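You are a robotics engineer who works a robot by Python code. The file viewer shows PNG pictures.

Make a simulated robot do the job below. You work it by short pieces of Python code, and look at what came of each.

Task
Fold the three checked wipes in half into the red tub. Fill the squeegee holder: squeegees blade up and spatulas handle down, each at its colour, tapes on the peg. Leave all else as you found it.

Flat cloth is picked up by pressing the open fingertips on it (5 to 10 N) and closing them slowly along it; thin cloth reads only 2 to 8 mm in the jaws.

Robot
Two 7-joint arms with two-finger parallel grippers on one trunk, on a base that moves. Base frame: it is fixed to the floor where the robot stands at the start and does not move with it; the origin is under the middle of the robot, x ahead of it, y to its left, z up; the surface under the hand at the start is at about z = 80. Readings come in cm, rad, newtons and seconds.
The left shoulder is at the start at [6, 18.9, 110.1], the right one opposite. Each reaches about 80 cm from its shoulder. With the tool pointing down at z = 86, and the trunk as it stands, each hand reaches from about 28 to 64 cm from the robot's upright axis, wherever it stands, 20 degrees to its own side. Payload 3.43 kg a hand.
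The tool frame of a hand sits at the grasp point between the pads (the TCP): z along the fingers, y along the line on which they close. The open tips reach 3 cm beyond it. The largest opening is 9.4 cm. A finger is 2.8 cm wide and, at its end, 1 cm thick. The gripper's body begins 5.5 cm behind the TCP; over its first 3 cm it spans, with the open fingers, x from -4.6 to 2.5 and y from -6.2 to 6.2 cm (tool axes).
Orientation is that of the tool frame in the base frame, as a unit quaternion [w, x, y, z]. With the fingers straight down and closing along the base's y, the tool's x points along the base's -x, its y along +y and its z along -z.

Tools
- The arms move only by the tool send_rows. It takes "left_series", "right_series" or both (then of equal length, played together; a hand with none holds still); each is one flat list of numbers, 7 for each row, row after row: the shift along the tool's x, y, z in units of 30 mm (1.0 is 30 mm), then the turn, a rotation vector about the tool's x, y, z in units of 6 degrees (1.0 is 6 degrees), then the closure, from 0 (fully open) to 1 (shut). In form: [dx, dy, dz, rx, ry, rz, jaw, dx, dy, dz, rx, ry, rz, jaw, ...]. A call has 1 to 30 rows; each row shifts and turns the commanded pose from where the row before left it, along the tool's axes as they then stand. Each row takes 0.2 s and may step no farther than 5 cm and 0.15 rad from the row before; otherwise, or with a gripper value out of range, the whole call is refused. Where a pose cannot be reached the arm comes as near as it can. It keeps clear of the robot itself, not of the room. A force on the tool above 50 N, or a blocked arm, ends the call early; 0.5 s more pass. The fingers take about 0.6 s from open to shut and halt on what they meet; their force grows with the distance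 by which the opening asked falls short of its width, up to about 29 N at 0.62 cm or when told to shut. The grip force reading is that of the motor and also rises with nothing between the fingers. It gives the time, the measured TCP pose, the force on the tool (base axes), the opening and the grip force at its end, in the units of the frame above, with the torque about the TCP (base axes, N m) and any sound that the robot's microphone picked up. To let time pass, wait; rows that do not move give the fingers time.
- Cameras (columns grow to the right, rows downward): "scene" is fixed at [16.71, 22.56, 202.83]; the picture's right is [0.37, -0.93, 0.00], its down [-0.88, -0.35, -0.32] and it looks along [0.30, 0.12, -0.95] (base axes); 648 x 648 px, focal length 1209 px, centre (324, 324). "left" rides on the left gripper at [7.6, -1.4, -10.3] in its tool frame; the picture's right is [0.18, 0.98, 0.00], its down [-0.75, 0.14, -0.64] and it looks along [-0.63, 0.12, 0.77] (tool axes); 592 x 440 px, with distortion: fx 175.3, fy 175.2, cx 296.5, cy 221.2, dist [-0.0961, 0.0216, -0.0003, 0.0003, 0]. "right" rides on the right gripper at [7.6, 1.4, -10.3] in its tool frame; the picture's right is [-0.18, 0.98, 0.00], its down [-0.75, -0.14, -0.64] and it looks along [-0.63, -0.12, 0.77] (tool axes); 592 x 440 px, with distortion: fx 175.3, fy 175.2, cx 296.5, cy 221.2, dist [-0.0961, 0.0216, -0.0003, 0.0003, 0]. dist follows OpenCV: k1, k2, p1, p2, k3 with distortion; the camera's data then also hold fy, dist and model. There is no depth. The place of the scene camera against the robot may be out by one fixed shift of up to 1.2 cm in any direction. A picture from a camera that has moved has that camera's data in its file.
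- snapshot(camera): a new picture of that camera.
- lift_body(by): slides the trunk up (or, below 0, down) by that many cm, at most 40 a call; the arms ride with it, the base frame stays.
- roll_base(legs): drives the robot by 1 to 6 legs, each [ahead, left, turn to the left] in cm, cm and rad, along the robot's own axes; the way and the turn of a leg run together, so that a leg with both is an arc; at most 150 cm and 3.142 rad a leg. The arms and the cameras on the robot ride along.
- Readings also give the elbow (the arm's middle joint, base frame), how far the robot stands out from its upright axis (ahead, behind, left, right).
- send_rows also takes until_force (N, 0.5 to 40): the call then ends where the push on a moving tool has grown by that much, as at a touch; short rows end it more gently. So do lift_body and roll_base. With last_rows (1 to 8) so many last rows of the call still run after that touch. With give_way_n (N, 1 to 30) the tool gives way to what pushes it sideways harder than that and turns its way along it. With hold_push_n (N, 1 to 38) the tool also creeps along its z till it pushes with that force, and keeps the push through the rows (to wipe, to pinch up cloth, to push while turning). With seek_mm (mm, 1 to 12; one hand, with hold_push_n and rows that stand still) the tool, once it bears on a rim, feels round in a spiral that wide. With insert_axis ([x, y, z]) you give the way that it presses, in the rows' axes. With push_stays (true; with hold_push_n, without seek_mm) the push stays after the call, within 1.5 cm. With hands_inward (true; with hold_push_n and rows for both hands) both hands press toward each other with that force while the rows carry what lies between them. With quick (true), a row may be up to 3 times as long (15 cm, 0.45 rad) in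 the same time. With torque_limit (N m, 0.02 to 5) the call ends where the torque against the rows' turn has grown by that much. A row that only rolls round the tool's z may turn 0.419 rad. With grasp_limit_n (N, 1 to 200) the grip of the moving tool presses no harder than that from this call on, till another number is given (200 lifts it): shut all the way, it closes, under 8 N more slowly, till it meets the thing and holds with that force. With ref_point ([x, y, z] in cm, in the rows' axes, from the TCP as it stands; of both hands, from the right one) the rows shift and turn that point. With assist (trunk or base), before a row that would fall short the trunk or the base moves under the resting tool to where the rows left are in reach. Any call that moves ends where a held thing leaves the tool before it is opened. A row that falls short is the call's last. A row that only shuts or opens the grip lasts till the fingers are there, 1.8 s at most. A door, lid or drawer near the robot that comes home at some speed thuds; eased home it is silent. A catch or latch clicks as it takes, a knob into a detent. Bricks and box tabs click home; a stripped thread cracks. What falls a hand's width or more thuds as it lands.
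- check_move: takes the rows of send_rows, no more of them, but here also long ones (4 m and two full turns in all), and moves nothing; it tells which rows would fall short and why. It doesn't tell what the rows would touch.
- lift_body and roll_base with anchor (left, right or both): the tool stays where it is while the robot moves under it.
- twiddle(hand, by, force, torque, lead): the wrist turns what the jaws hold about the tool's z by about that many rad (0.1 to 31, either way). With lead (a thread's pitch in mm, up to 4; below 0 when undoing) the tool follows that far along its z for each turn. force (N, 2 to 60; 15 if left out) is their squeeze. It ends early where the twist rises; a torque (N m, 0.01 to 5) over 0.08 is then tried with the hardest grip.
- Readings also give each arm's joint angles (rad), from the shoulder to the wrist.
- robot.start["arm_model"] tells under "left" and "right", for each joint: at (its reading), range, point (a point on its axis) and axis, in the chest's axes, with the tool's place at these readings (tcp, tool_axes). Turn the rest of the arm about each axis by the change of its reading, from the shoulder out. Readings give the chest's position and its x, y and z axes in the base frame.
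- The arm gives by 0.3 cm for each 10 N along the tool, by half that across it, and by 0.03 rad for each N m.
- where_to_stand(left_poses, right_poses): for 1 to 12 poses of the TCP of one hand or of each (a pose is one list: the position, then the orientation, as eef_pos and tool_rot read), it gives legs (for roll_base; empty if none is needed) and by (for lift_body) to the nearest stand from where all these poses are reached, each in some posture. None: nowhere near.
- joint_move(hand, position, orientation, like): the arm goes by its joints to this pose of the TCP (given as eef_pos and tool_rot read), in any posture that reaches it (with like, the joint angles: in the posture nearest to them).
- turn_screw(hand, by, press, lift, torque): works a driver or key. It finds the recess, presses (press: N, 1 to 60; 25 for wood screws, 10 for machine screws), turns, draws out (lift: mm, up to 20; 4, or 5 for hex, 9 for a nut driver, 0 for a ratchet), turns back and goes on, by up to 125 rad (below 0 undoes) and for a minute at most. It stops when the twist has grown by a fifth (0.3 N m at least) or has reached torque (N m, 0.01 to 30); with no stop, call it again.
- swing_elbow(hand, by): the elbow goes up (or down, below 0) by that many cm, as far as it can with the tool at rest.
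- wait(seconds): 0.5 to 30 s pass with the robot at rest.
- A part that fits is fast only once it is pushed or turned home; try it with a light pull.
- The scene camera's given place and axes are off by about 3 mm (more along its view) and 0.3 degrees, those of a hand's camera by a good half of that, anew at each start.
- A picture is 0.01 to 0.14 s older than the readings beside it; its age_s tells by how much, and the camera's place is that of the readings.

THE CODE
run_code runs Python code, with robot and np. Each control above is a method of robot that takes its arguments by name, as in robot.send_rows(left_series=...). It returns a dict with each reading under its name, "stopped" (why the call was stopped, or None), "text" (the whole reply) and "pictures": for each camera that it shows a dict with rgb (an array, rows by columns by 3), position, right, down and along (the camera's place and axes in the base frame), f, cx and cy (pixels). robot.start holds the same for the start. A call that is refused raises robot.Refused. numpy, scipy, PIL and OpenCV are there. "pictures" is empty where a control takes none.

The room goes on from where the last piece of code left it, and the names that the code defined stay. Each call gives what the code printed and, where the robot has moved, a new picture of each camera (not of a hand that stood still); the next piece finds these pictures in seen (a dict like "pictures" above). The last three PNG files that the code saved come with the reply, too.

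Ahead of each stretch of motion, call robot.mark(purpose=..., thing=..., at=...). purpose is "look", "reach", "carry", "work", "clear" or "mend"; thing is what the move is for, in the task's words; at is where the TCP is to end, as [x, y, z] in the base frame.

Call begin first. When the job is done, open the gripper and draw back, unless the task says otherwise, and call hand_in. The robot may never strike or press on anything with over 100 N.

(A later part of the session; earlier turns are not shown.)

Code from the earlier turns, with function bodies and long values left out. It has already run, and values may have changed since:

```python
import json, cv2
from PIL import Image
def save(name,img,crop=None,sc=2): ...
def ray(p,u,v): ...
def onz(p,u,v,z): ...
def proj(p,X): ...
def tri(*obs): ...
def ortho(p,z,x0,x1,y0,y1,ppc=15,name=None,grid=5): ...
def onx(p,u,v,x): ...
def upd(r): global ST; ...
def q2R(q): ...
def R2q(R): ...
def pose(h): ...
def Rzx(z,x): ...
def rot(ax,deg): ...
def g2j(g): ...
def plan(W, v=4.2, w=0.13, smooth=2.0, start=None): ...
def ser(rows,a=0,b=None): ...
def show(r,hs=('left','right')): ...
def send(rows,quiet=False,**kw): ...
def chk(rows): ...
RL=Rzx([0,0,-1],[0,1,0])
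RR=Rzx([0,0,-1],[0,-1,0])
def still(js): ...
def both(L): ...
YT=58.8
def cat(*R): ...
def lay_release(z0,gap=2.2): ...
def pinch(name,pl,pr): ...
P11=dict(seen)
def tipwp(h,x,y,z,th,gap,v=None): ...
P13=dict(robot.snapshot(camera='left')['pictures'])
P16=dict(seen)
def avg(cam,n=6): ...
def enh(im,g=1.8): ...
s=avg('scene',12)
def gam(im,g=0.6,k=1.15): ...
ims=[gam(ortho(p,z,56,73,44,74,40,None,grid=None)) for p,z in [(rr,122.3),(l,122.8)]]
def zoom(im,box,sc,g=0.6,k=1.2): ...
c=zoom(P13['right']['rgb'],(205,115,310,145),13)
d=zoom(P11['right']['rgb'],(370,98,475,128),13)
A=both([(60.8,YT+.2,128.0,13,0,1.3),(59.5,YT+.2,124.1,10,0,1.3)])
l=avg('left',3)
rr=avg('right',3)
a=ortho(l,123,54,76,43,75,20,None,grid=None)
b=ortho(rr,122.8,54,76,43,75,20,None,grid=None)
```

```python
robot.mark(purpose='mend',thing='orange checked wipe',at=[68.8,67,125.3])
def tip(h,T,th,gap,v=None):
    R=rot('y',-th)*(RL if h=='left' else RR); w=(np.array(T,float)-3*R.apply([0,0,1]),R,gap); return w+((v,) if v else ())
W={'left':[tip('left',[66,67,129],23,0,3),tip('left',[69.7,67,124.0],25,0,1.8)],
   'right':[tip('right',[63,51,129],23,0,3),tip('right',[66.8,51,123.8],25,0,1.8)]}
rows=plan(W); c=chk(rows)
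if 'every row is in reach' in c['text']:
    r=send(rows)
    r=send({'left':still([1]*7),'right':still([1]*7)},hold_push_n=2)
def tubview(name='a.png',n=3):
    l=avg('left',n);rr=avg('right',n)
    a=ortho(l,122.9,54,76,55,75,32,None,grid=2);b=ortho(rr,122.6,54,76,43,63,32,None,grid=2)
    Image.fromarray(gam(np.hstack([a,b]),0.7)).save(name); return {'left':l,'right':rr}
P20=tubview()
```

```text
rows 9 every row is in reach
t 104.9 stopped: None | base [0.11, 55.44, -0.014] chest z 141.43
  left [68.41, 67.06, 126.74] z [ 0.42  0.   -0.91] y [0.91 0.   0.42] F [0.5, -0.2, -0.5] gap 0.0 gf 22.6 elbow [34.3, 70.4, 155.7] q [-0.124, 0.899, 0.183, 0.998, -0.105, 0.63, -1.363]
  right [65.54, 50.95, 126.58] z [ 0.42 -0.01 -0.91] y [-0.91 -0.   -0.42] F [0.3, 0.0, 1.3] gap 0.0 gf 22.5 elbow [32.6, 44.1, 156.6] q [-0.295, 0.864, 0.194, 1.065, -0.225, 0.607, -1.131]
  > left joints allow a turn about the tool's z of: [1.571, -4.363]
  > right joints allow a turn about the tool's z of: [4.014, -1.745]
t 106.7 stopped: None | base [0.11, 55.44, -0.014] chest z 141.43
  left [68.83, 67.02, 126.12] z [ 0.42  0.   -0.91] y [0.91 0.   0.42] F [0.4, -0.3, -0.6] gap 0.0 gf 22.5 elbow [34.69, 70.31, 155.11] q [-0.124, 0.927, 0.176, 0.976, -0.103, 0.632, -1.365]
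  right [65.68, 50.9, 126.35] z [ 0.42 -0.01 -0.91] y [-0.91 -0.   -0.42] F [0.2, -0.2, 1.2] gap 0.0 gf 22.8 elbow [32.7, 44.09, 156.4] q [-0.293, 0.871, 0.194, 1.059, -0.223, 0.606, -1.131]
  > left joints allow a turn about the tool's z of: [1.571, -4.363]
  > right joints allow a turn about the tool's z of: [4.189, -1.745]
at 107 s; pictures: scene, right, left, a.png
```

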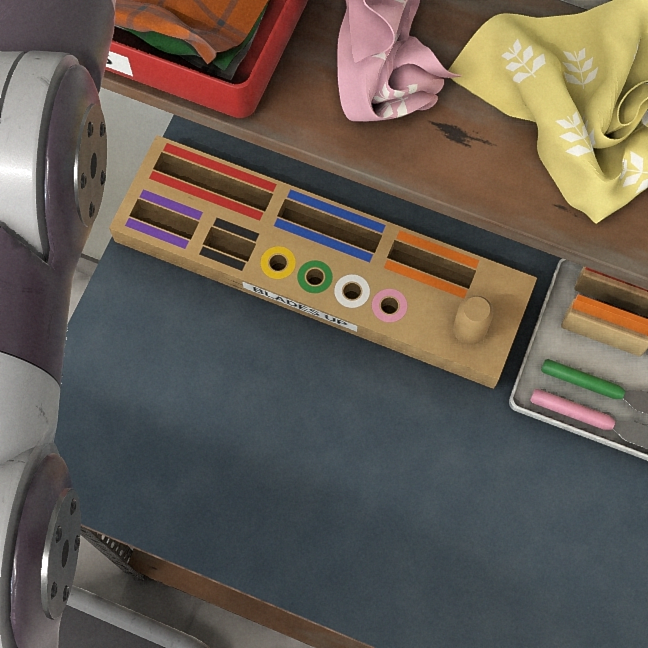

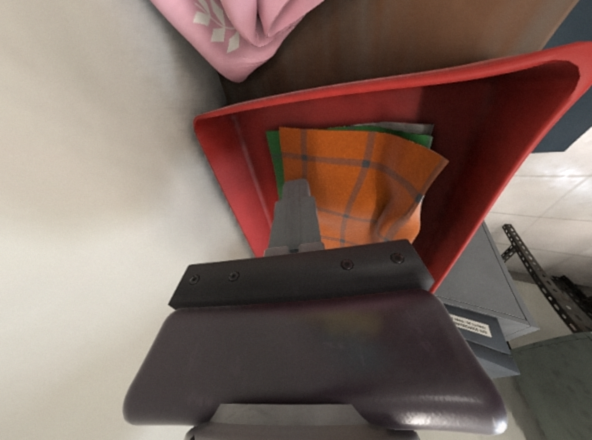

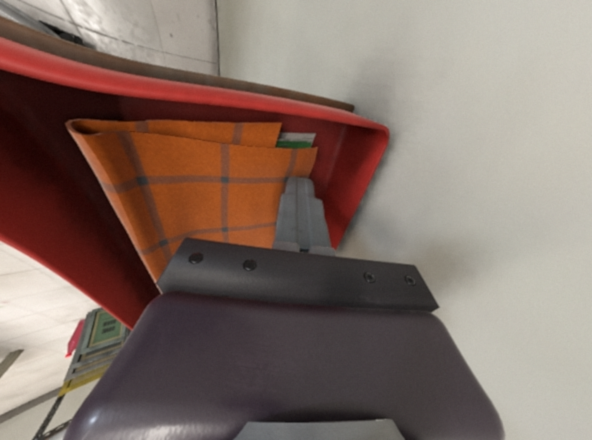

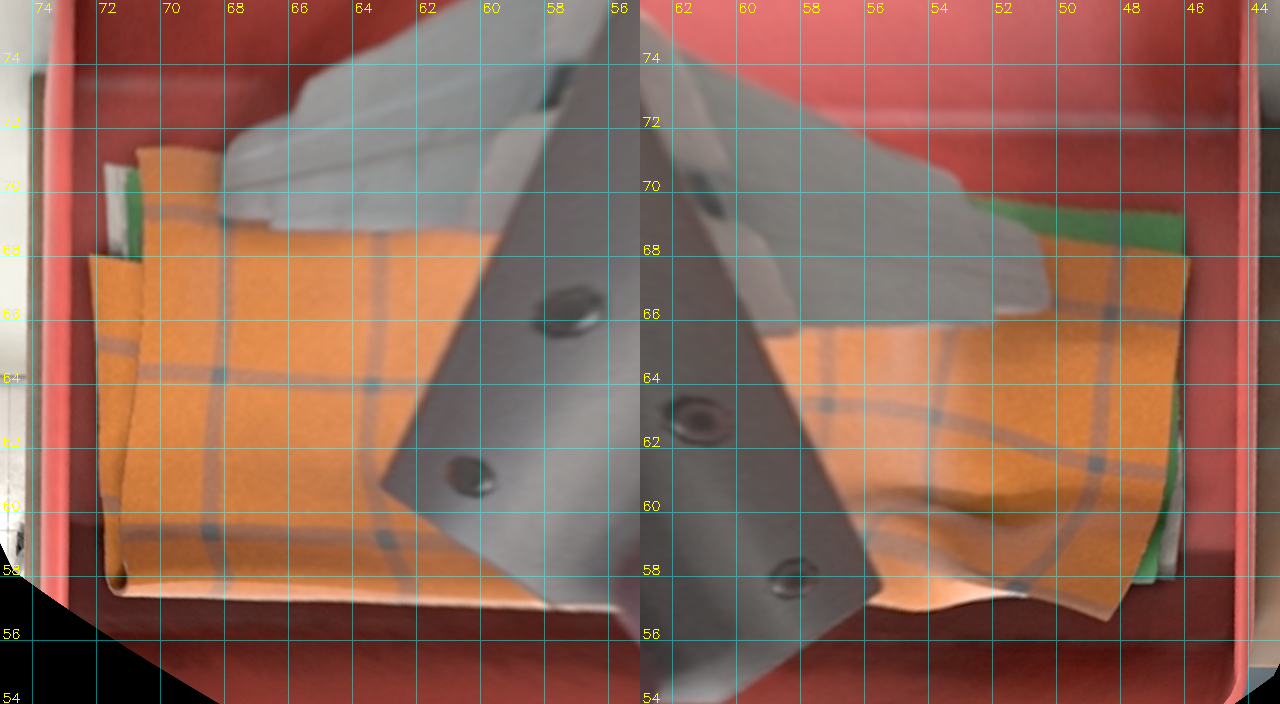

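```python
rows=plan({'left':[tip('left',[69.7,67,122.9],25,0,1)]},smooth=1)
r=send(cat(rows,{'left':still([1]*7)}),hold_push_n=2.5)
```

```text
t 108.6 stopped: None | base [0.11, 55.44, -0.014] chest z 141.42
  left [68.51, 67.01, 125.35] z [ 0.42 -0.   -0.91] y [0.91 0.   0.42] F [0.1, 0.2, 2.7] gap 0.0 gf 23.2 elbow [34.7, 70.38, 154.89] q [-0.122, 0.923, 0.192, 0.991, -0.096, 0.599, -1.368]
  > left joints allow a turn about the tool's z of: [1.571, -4.363]
at 109 s; pictures: scene, left
```

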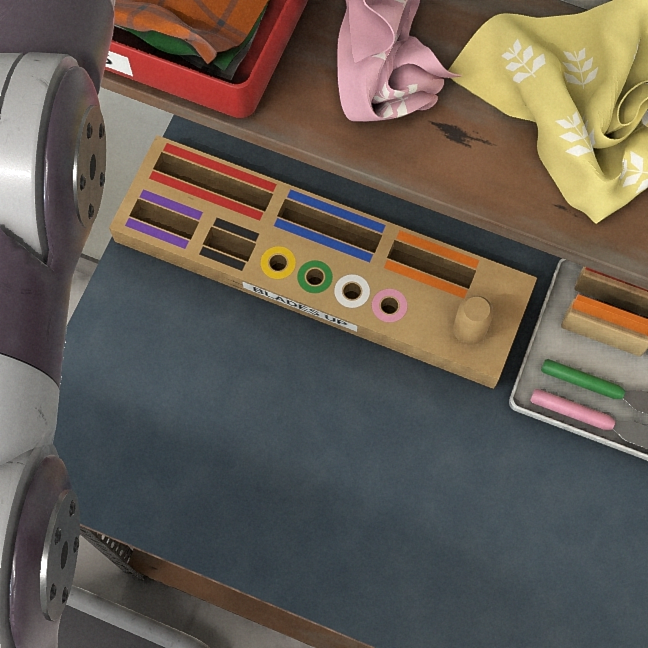

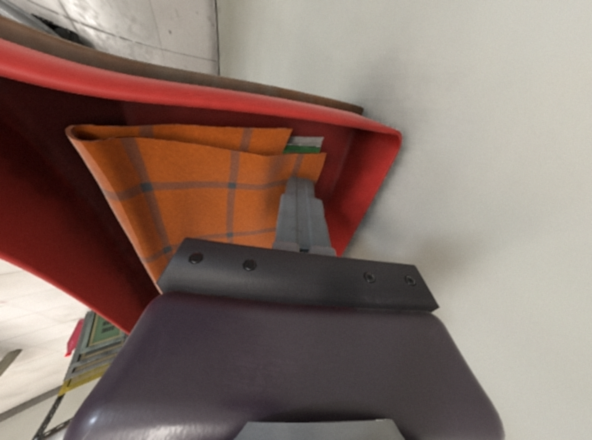

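```python
p,R=pose('left')
r=send(plan({'left':[(p+[-1.0,0,0],None,0,0.35)]},smooth=1))
P21=tubview()
```

```text
t 109.7 stopped: None | base [0.12, 55.44, -0.014] chest z 141.42
  left [67.54, 67.03, 125.34] z [ 0.43 -0.   -0.91] y [0.91 0.   0.43] F [1.0, -0.3, 2.2] gap 0.0 gf 22.8 elbow [34.11, 70.41, 155.89] q [-0.124, 0.871, 0.223, 1.052, -0.103, 0.559, -1.358]
  > left joints allow a turn about the tool's z of: [1.571, -4.363]
at 110 s; pictures: scene, left, a.png
```

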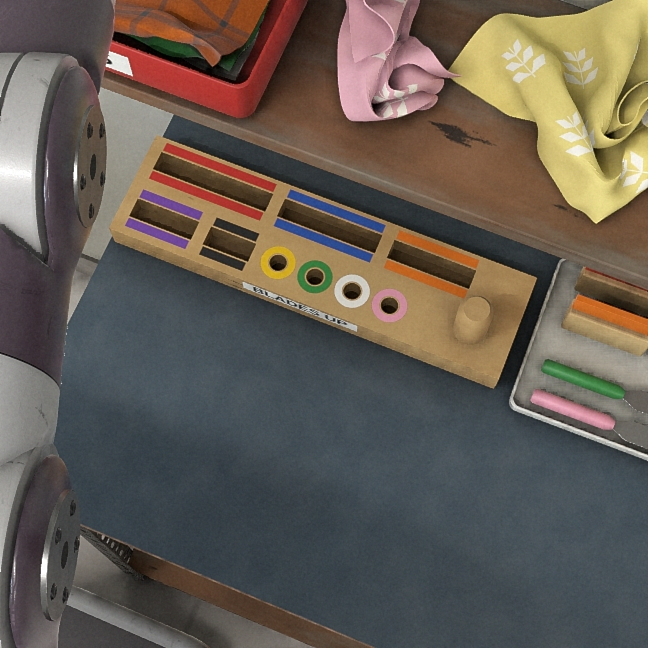

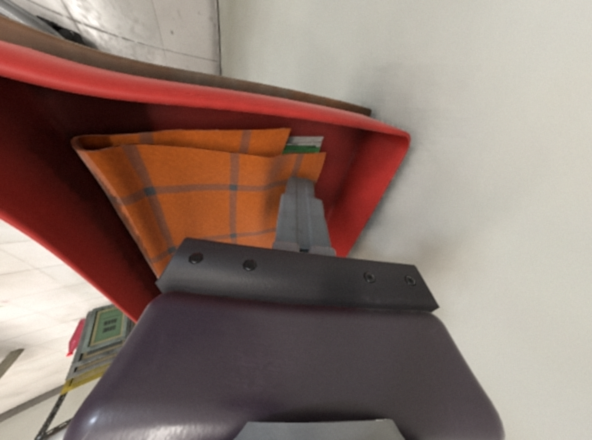

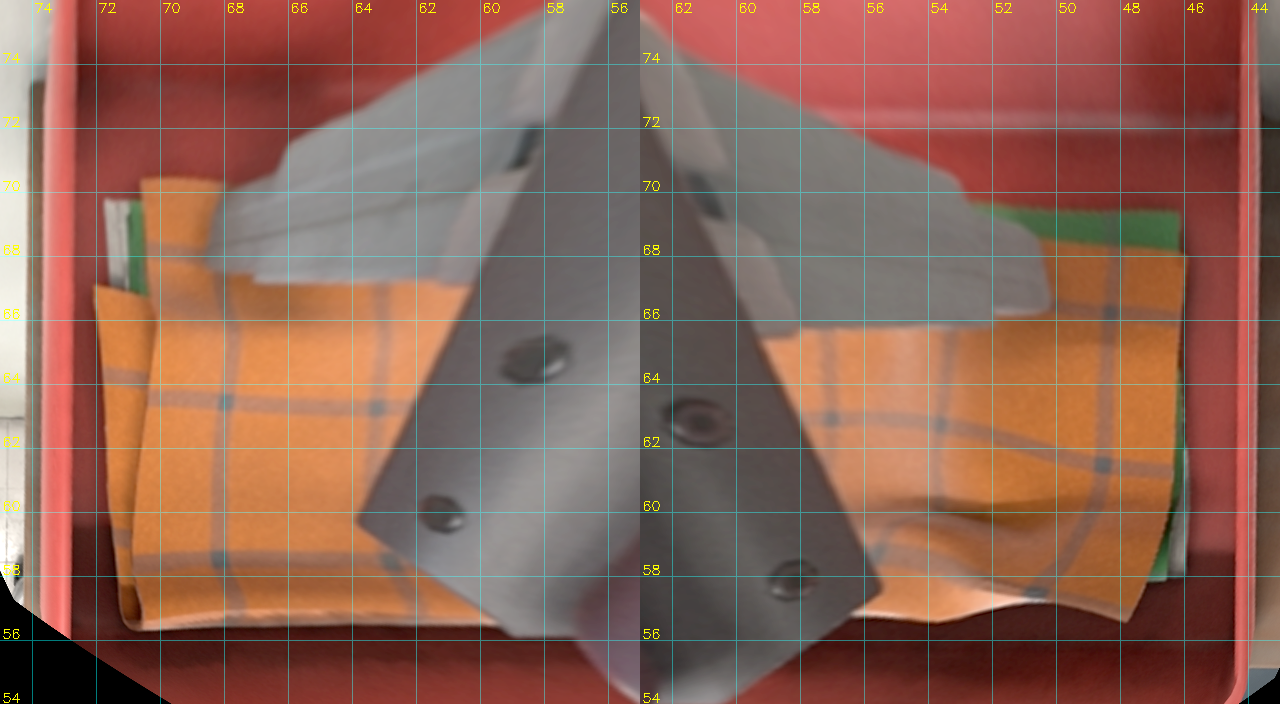

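```python
p,R=pose('left')
r=send(plan({'left':[(p+[1.6,0,0],None,0,0.5)]},smooth=1),quiet=True)
p,R=pose('left')
r=send(plan({'left':[(p+[-0.1,0,0.33],None,0,0.33),(p+[-4.5,0,0.33],None,0,0.6)]},smooth=1))
P22=tubview()
```

```text
t 113.2 stopped: None | base [0.11, 55.44, -0.014] chest z 141.42
  left [64.58, 67.04, 125.52] z [ 0.42 -0.   -0.91] y [0.91 0.   0.42] F [0.8, -0.1, -0.5] gap 0.0 gf 22.6 elbow [32.39, 70.38, 158.3] q [-0.133, 0.74, 0.297, 1.203, -0.127, 0.468, -1.323]
  > left joints allow a turn about the tool's z of: [1.571, -4.363]
at 113 s; pictures: scene, left, a.png
```

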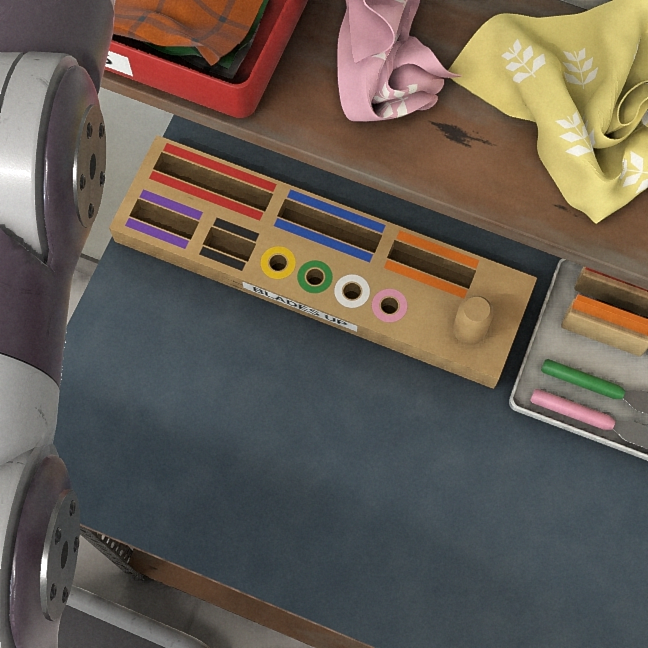

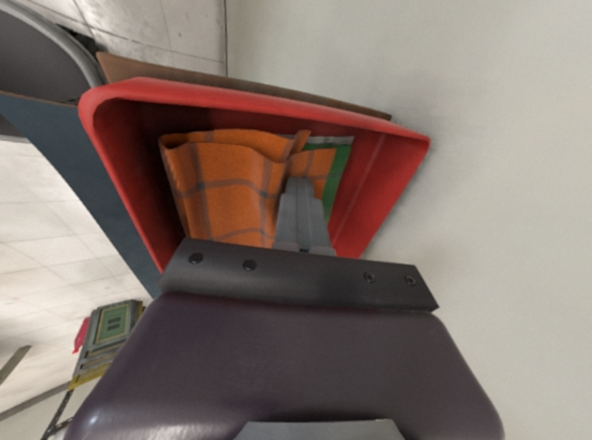

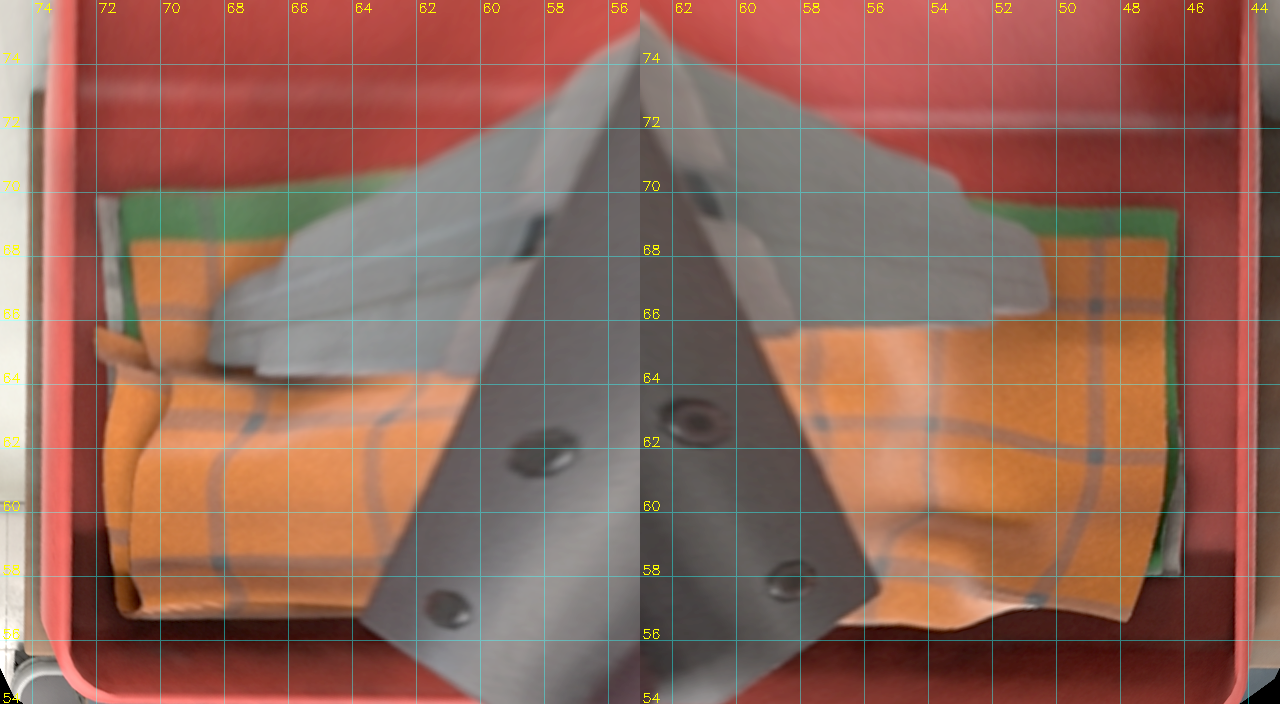

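```python
p,R=pose('left')
r=send(plan({'left':[(p+[2.2,0,0],None,0,0.6)]},smooth=1))
P23=tubview()
save('b.png',gam(P23['left']['rgb'],0.7),(130,110,380,260),5.5)
```

```text
t 114.6 stopped: None | base [0.11, 55.44, -0.014] chest z 141.42
  left [66.83, 67.02, 125.53] z [ 0.42 -0.01 -0.91] y [0.91 0.   0.42] F [0.4, -0.2, -0.5] gap 0.0 gf 22.5 elbow [33.61, 70.42, 156.61] q [-0.126, 0.834, 0.243, 1.089, -0.106, 0.543, -1.353]
  > left joints allow a turn about the tool's z of: [1.571, -4.363]
at 115 s; pictures: scene, left, a.png, b.png
```

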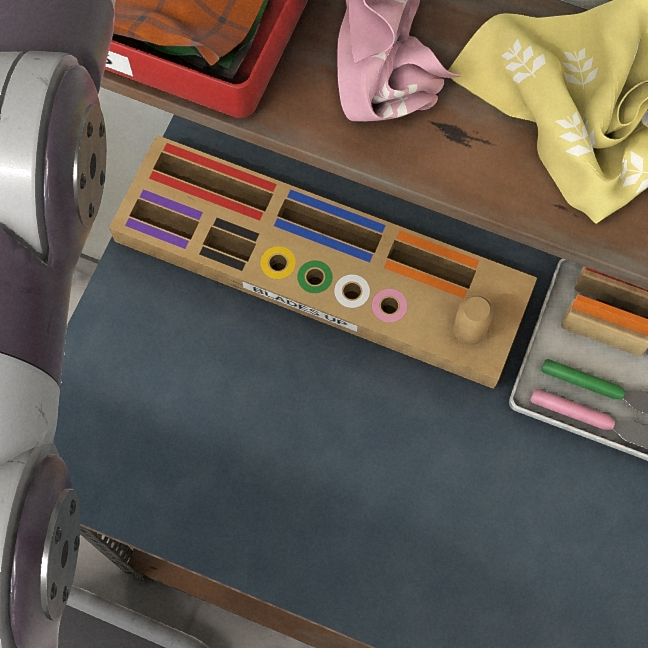

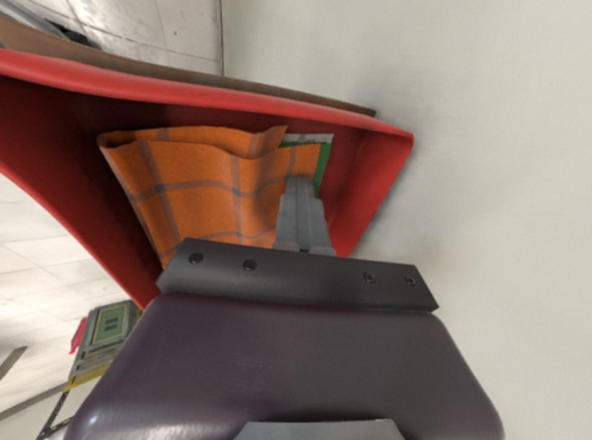

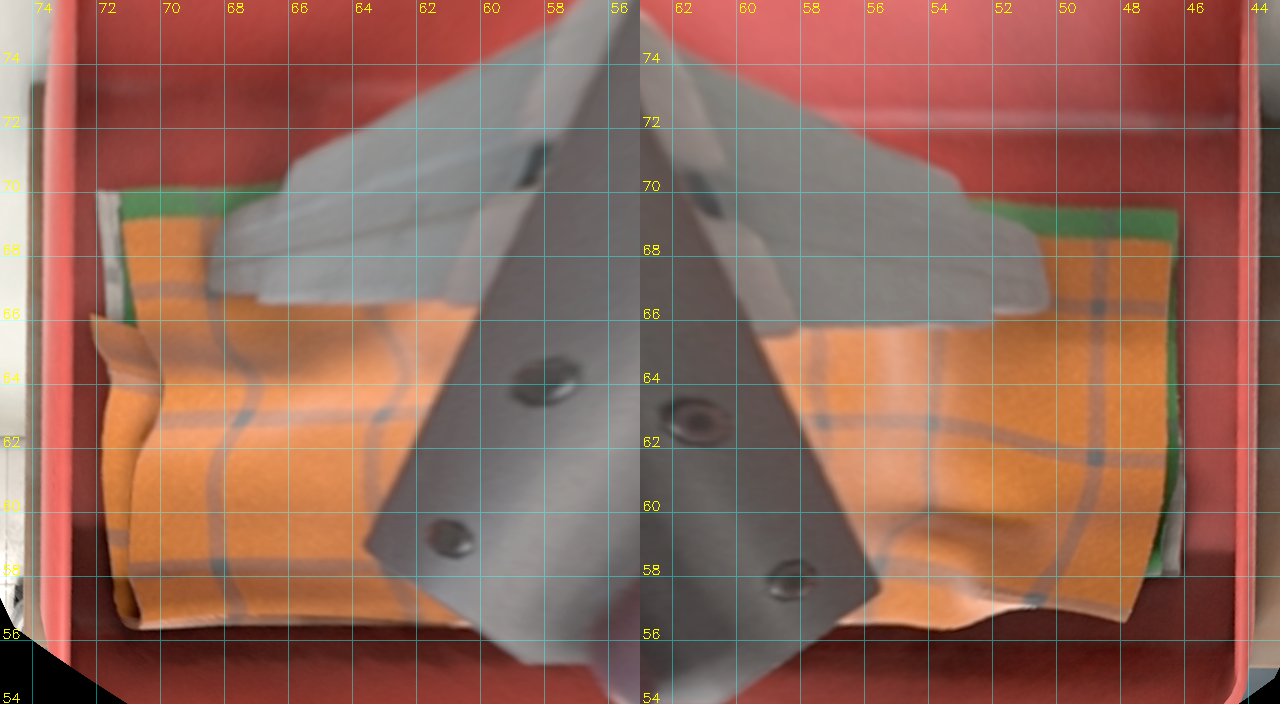

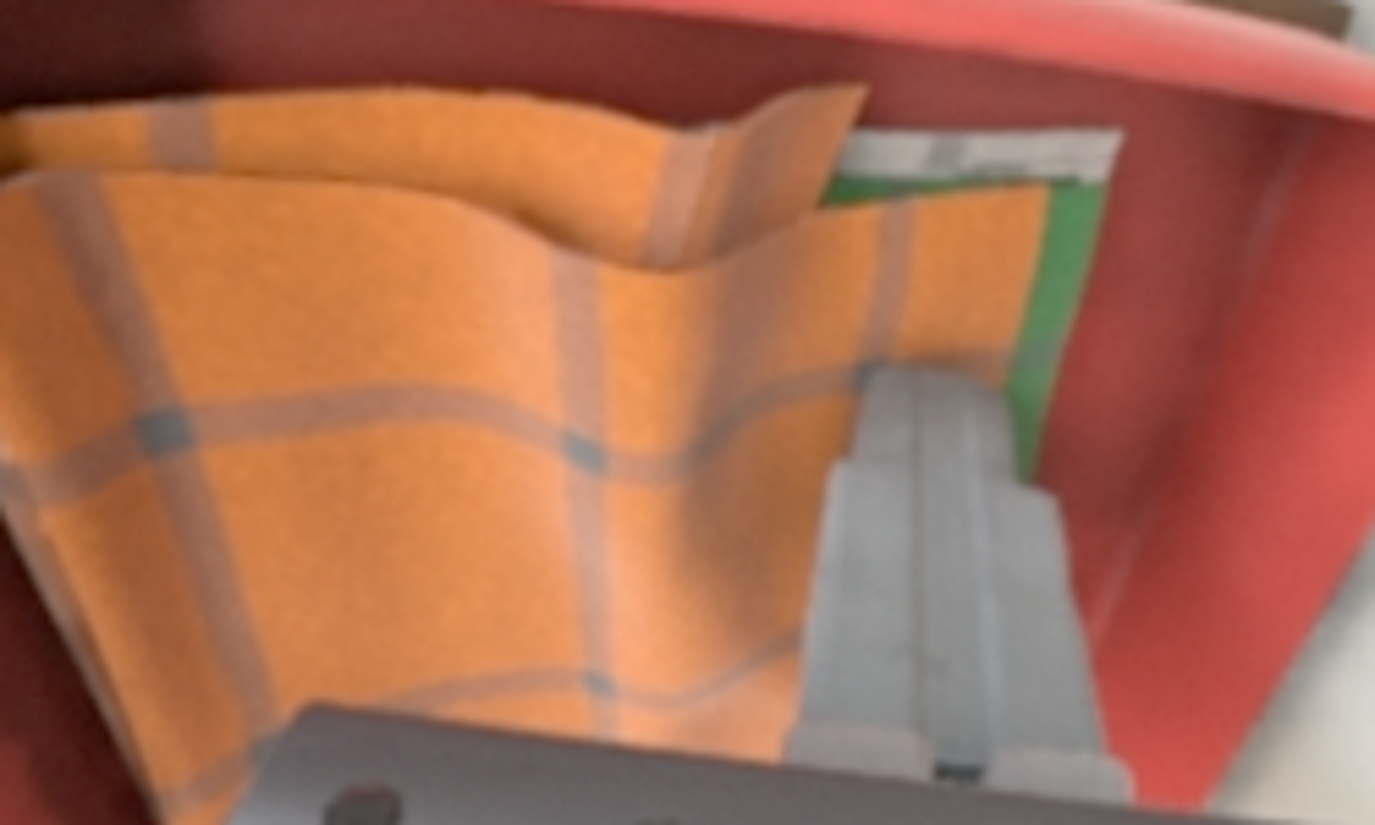

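```python
p,R=pose('left')
r=send(plan({'left':[([67.4,67,126.1],None,0,0.6),([68.3,67,125.9],None,0,0.6),([68.3,67,125.45],None,0,0.3),([65.9,67,125.47],None,0,0.5)]},smooth=1))
P24=tubview()
save('b.png',gam(P24['left']['rgb'],0.7),(130,110,380,260),5.5)
```

```text
t 117.1 stopped: None | base [0.11, 55.44, -0.014] chest z 141.42
  left [65.89, 66.94, 125.48] z [ 0.42 -0.   -0.91] y [0.91 0.   0.42] F [0.5, -0.2, -0.3] gap 0.0 gf 23.1 elbow [33.1, 70.39, 157.31] q [-0.129, 0.794, 0.269, 1.136, -0.117, 0.51, -1.337]
  > left joints allow a turn about the tool's z of: [1.571, -4.363]
at 117 s; pictures: scene, left, a.png, b.png
```

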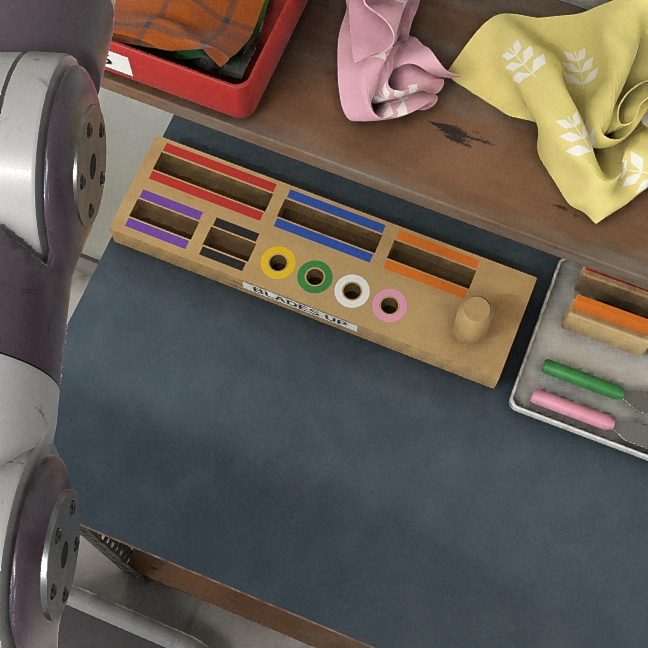

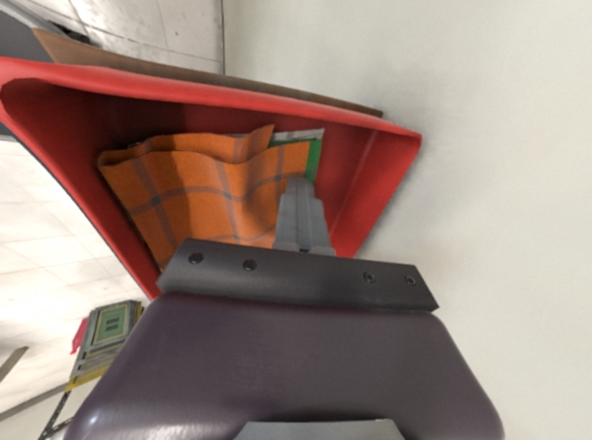

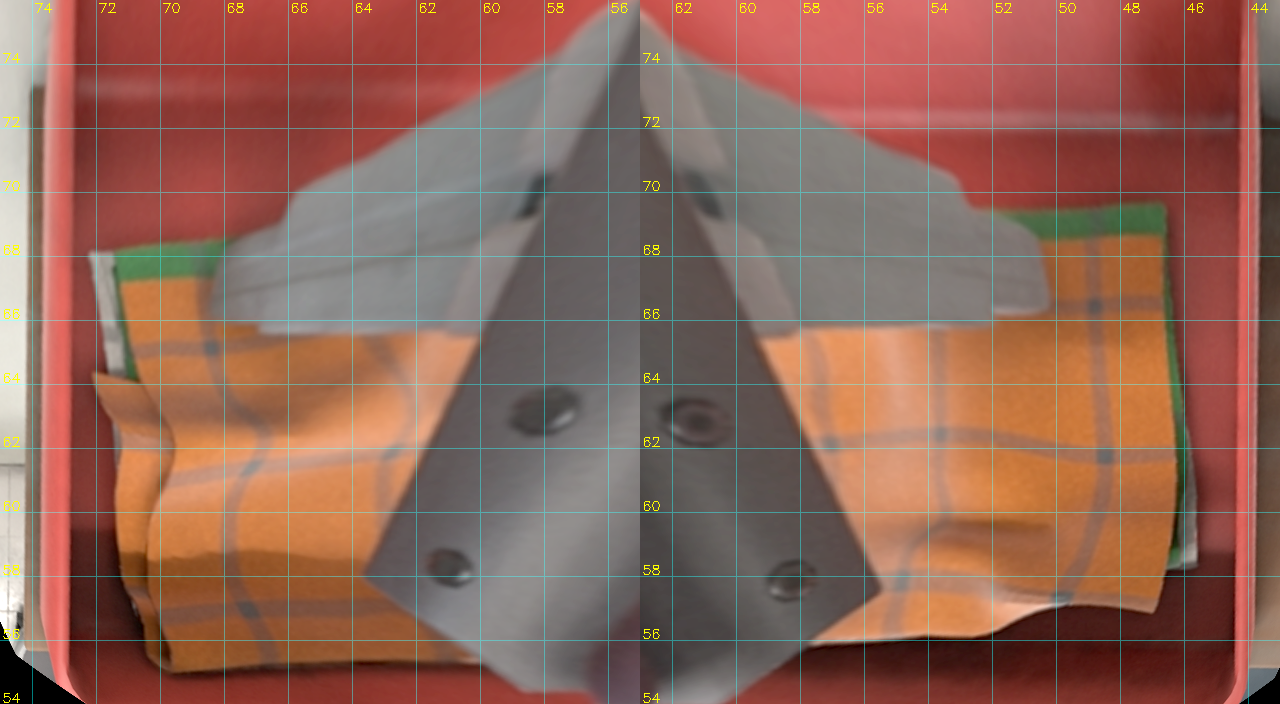

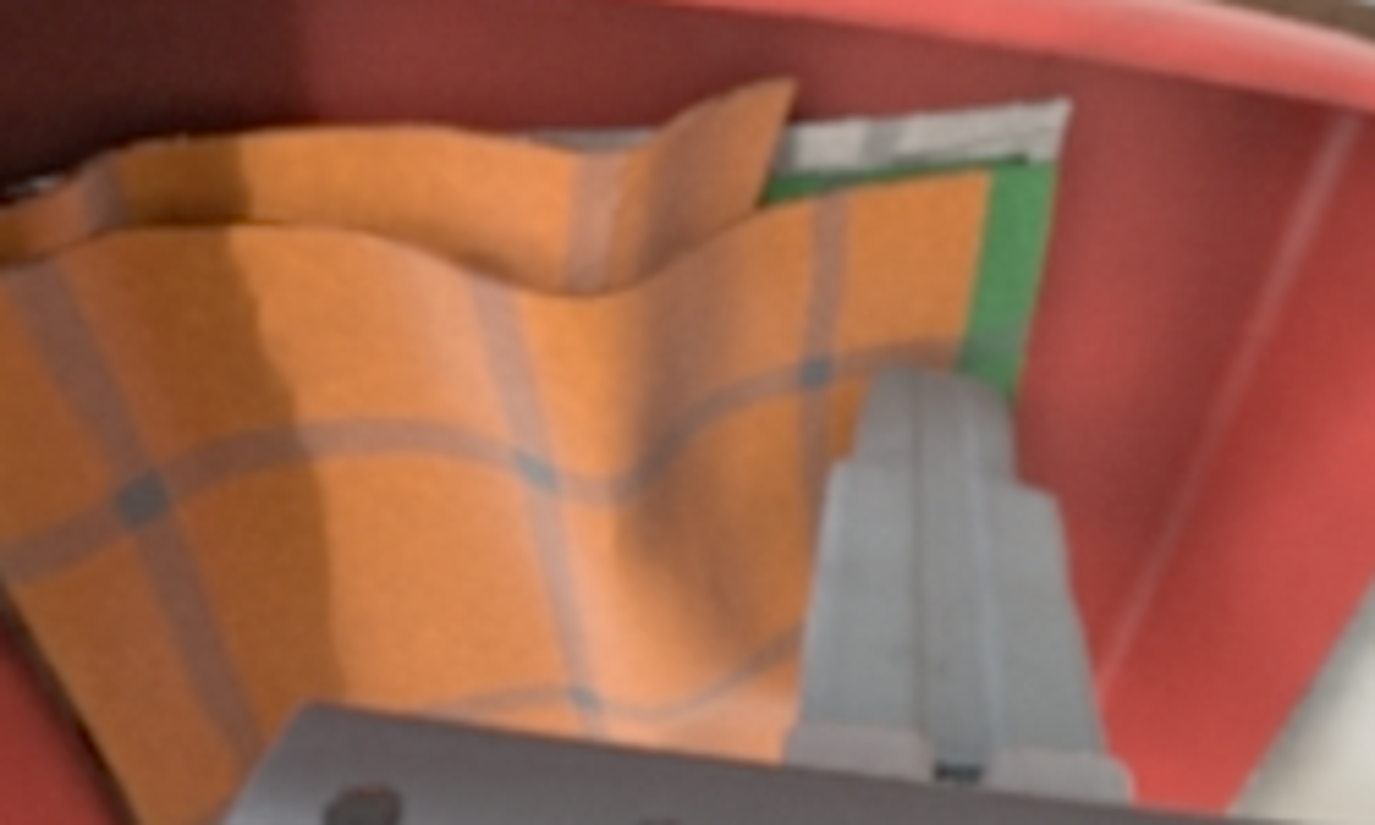

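```python
robot.mark(purpose='mend',thing='checked wipes in the red tub',at=[69.4,67,125.3])
pl,_=pose('left');pr,_=pose('right')
r=send(plan({'left':[([65.7,67,125.3],None,0,0.4)],'right':[([65.3,51,125.3],None,0,0.6)]},smooth=1),quiet=True)
r=send({'left':still([1]*5),'right':still([1]*5)},hold_push_n=3)
pl,_=pose('left');pr,_=pose('right')
rows=plan({'left':[(pl+[3.7,0,0],None,0,0.7)],'right':[(pr+[1.8,0,0],None,0,0.7)]},smooth=1); c=chk(rows)
if 'every row is in reach' in c['text'] and r['left_contact_force'][2]>1: r=send(rows,hold_push_n=3)
P25=tubview()
```

```text
t 119.2 stopped: None | base [0.11, 55.44, -0.014] chest z 141.42
  left [65.8, 67.05, 125.3] z [ 0.42 -0.   -0.91] y [0.91 0.   0.42] F [-0.5, 0.1, 2.9] gap 0.0 gf 22.7 elbow [33.09, 70.41, 157.21] q [-0.129, 0.796, 0.271, 1.138, -0.117, 0.503, -1.339]
  right [65.3, 51.0, 125.09] z [ 0.42 -0.01 -0.91] y [-0.91 -0.   -0.42] F [0.0, -0.1, 1.4] gap 0.0 gf 22.6 elbow [32.81, 44.2, 155.89] q [-0.297, 0.878, 0.211, 1.07, -0.237, 0.572, -1.114]
  > left joints allow a turn about the tool's z of: [1.571, -4.363]
  > right joints allow a turn about the tool's z of: [4.014, -1.92]
rows 7 every row is in reach
t 121.0 stopped: None | base [0.11, 55.44, -0.014] chest z 141.42
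  left [69.44, 67.05, 125.34] z [ 0.42 -0.01 -0.91] y [0.91 0.   0.42] F [-0.5, -0.8, 1.9] gap 0.0 gf 22.0 elbow [35.2, 70.4, 154.0] q [-0.119, 0.969, 0.169, 0.932, -0.086, 0.637, -1.381]
  right [67.12, 50.96, 125.23] z [ 0.42 -0.01 -0.91] y [-0.91 -0.   -0.42] F [-0.2, -0.2, 1.2] gap 0.0 gf 22.4 elbow [33.81, 44.2, 154.3] q [-0.286, 0.962, 0.159, 0.969, -0.209, 0.639, -1.154]
  > left joints allow a turn about the tool's z of: [1.571, -4.363]
  > right joints allow a turn about the tool's z of: [4.189, -1.745]
at 121 s; pictures: scene, right, left, a.png
```

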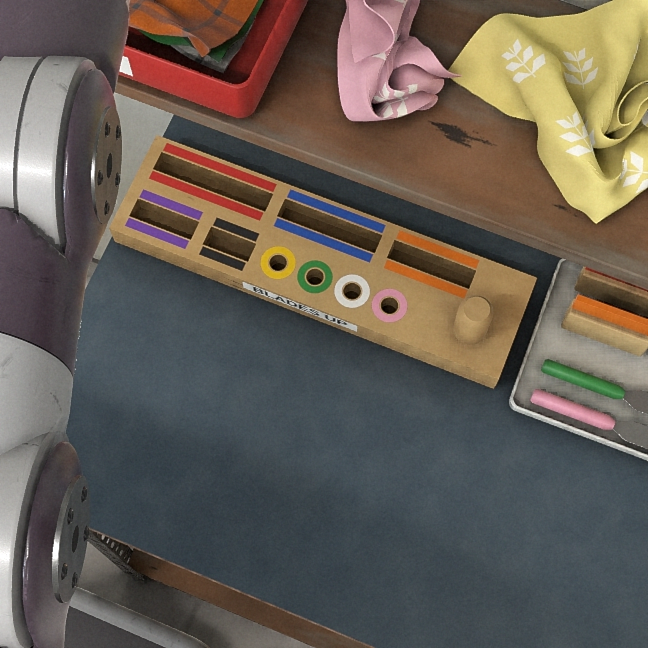

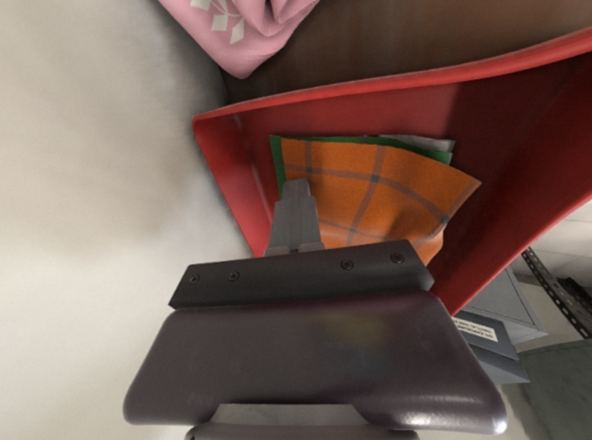

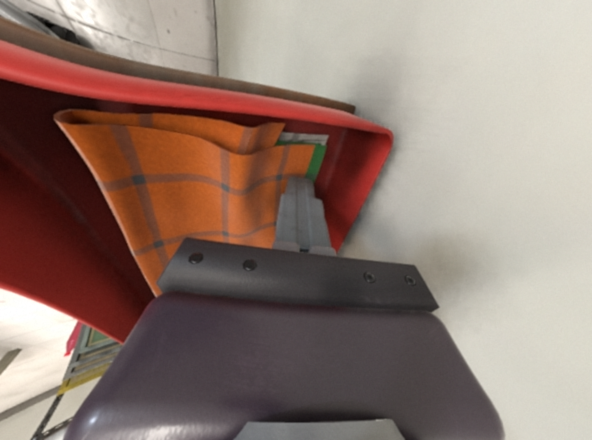

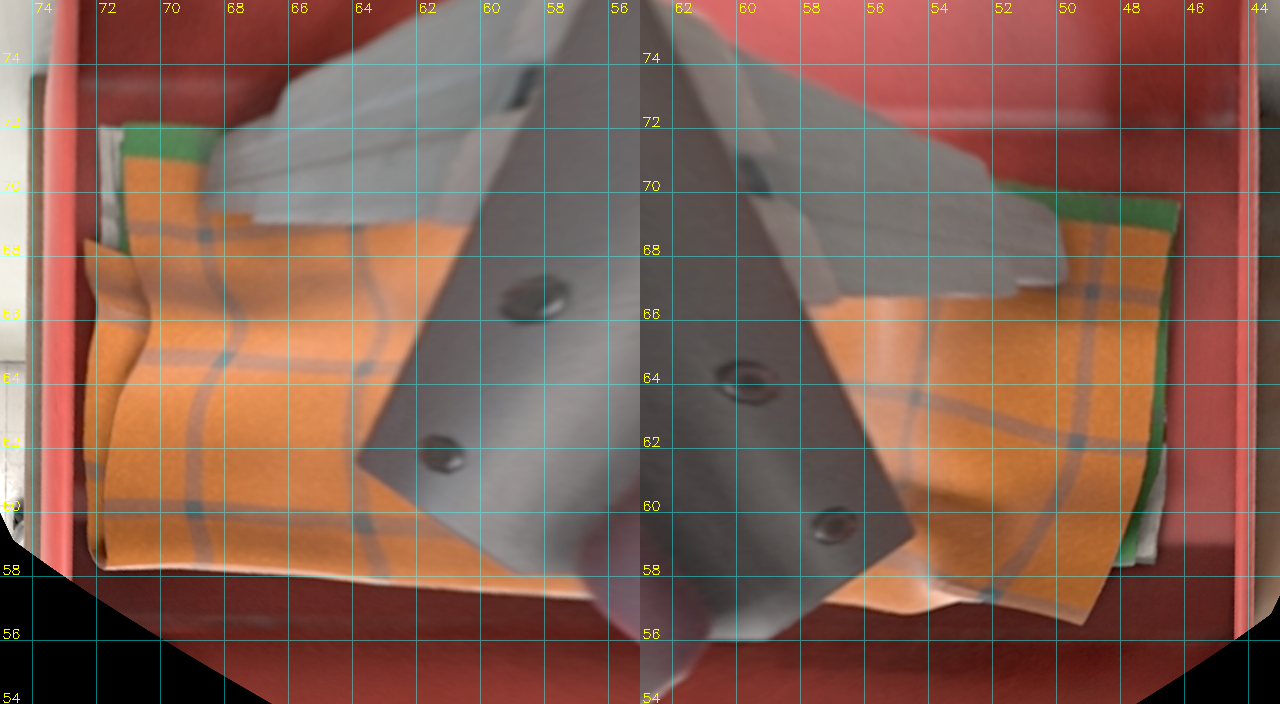

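```python
robot.mark(purpose='mend',thing='orange checked wipe',at=[59.3,68.3,126.5])
W={'left':[tip('left',[69.5,67.3,126.5],23,0,2),tip('left',[59.7,68.3,129],9,3.5,3)],
   'right':[tip('right',[67.5,50.8,126.5],23,0,2),tip('right',[58.8,50.3,129],9,3.5,3)]}
rows=plan(W); c=chk(rows)
if 'every row is in reach' in c['text']: r=send(rows)
P26=tubview(); P26['scene']=avg('scene',3)
save('b.png',gam(P26['scene']['rgb'],0.7),(110,0,290,110),7)
```

```text
rows 8 every row is in reach
t 123.3 stopped: None | base [0.11, 55.44, -0.014] chest z 141.41
  left [59.19, 68.41, 131.82] z [ 0.16 -0.   -0.99] y [ 0.99 -0.01  0.16] F [0.6, -0.3, -0.2] gap 3.5 gf 0.2 elbow [30.2, 71.3, 161.9] q [-0.106, 0.654, 0.197, 1.21, -0.023, 0.918, -1.45]
  right [58.35, 50.33, 131.87] z [ 0.15  0.   -0.99] y [-0.99  0.   -0.15] F [0.1, 0.2, 0.9] gap 3.57 gf 0.0 elbow [29.99, 43.2, 161.0] q [-0.288, 0.723, 0.145, 1.155, -0.052, 0.969, -1.267]
  > left joints allow a turn about the tool's z of: [1.571, -4.363]
  > right joints allow a turn about the tool's z of: [4.189, -1.745]
at 123 s; pictures: scene, right, left, a.png, b.png
```

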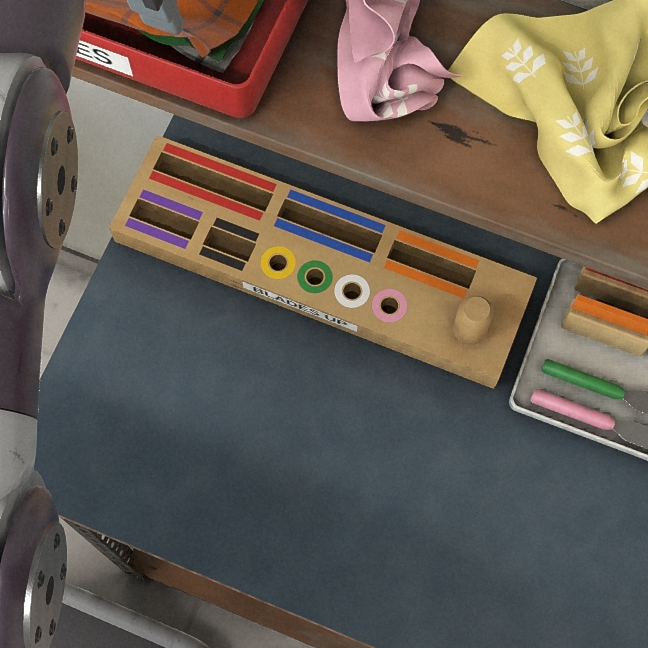

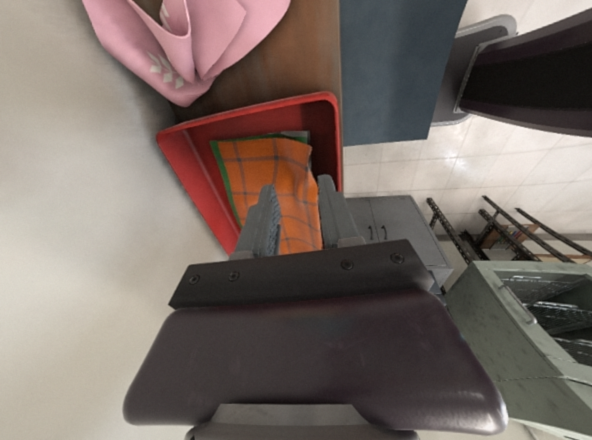

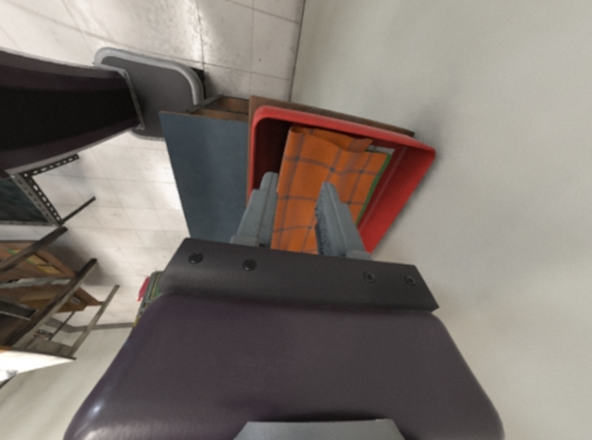

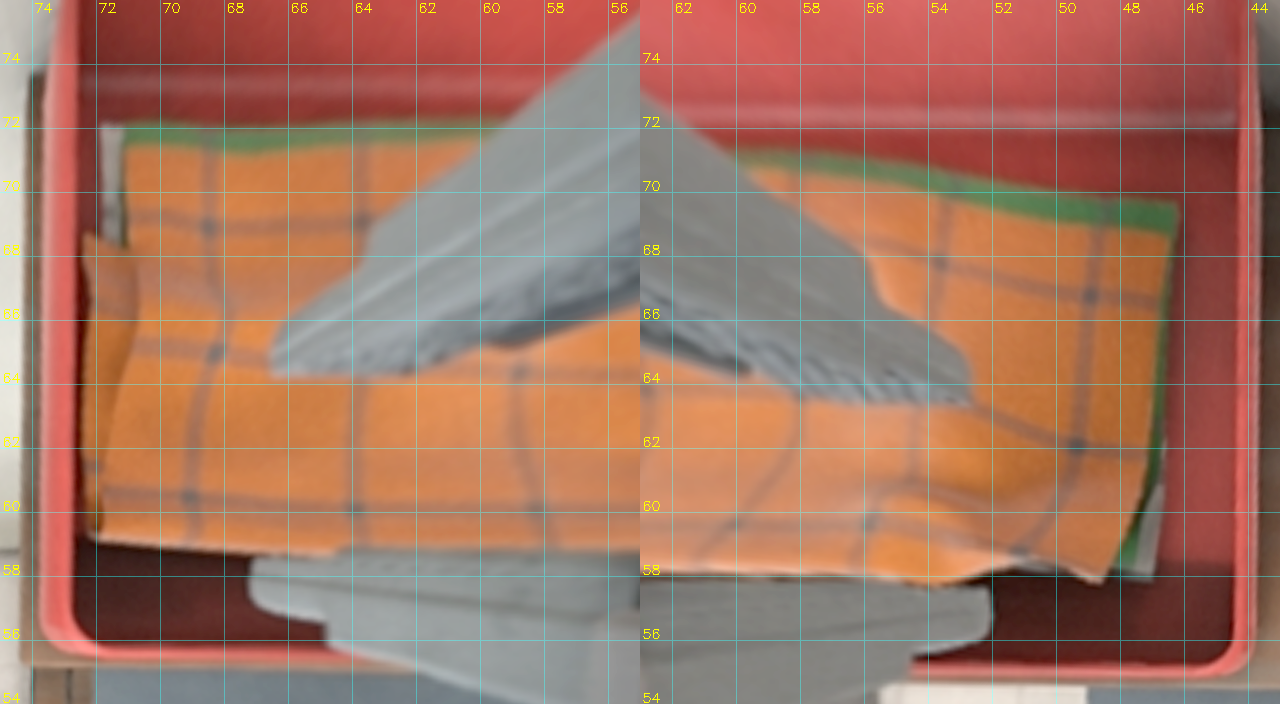

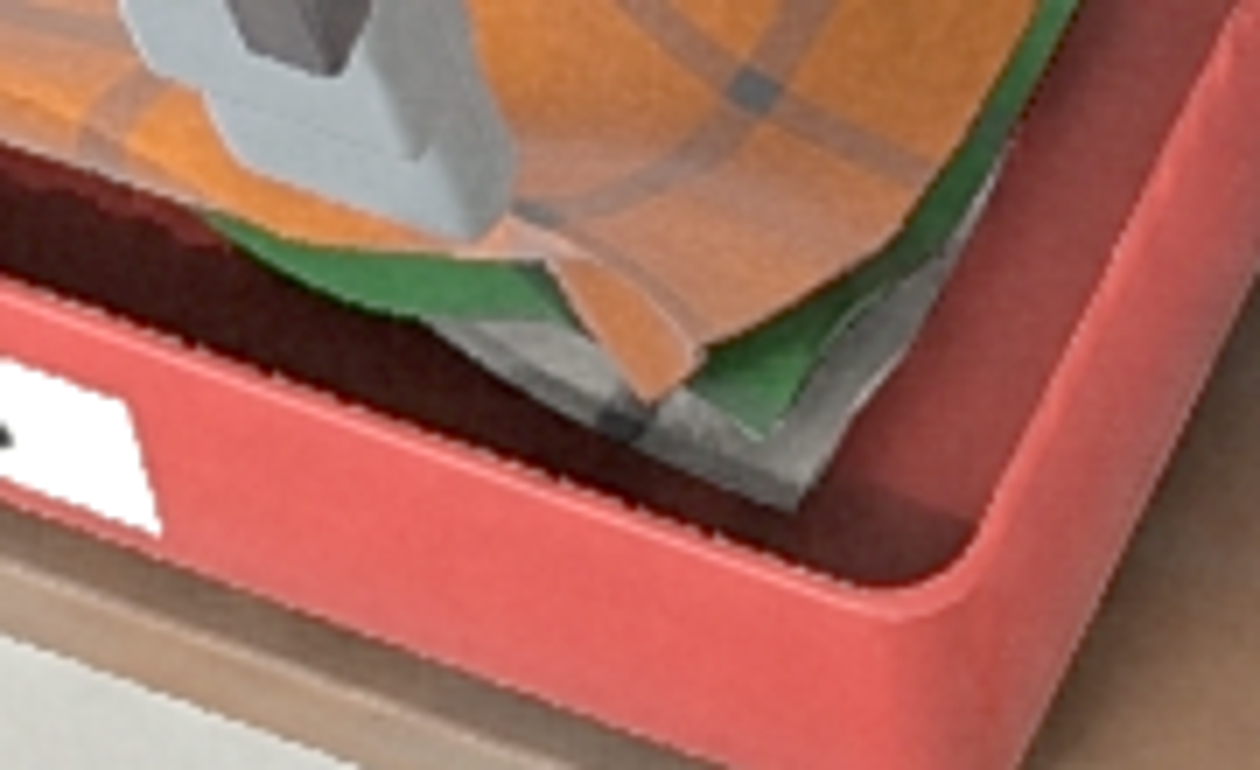

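```python
def ob(P,h,x,y):
    z=122.9 if h=='left' else 122.6
    return (P[h],*proj(P[h],[x,y,z])[0])
print('R cross',tri(ob(P26,'right',58.75,51.1),ob(P25,'right',57.44,52.06)),tri(ob(P26,'right',58.75,51.1),ob(P25,'right',57.44,52.06),(P26['scene'],110+535/7,213/7)))
print('R corner',tri(ob(P26,'right',57.85,48.6),ob(P25,'right',56.5,49.15)),tri(ob(P26,'right',57.85,48.6),ob(P25,'right',56.5,49.15),(P26['scene'],110+650/7,405/7)))
print('R cross2',tri(ob(P26,'right',62.1,49.35),ob(P25,'right',62.2,49.35)))
print('L cross',tri(ob(P26,'left',60.47,69.06),ob(P25,'left',60.1,68.94)),tri(ob(P26,'left',60.1,63.97),ob(P25,'left',59.6,63.66)))
print('L fold',tri(ob(P26,'left',59.2,71.9),ob(P25,'left',58.25,71.8)))
print('mid',tri(ob(P26,'left',60.1,58.25),ob(P26,'right',59.6,59.95)))
print('green corner',tri(ob(P26,'right',58.2,47.4),ob(P25,'right',58.3,47.5),(P26['scene'],110+760/7,437/7)))
a=zoom(P26['left']['rgb'],(265,110,385,190),11); b=zoom(P25['left']['rgb'],(45,95,285,190),5.5)
Image.fromarray(np.vstack([a,b])).save('a.png')
```

```text
R cross (array([ 58.33,  50.04, 125.17]), [0.06, 0.06]) (array([ 58.41,  49.89, 125.54]), [0.18, 0.07, 0.16])
R corner (array([ 57.55,  47.9 , 125.02]), [0.04, 0.04]) (array([ 57.45,  48.11, 124.64]), [0.19, 0.06, 0.15])
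R cross2 (array([ 62.21,  49.46, 122.34]), [0.02, 0.02])
L cross (array([ 60.32,  69.29, 123.57]), [0.01, 0.01]) (array([ 59.92,  64.51, 123.76]), [0.0, 0.0])
L fold (array([ 58.96,  72.19, 124.35]), [0.02, 0.02])
mid (array([ 59.65,  59.04, 123.68]), [0.28, 0.28])
green corner (array([ 58.29,  47.45, 122.83]), [0.16, 0.07, 0.14])
at 123 s; pictures: a.png
```

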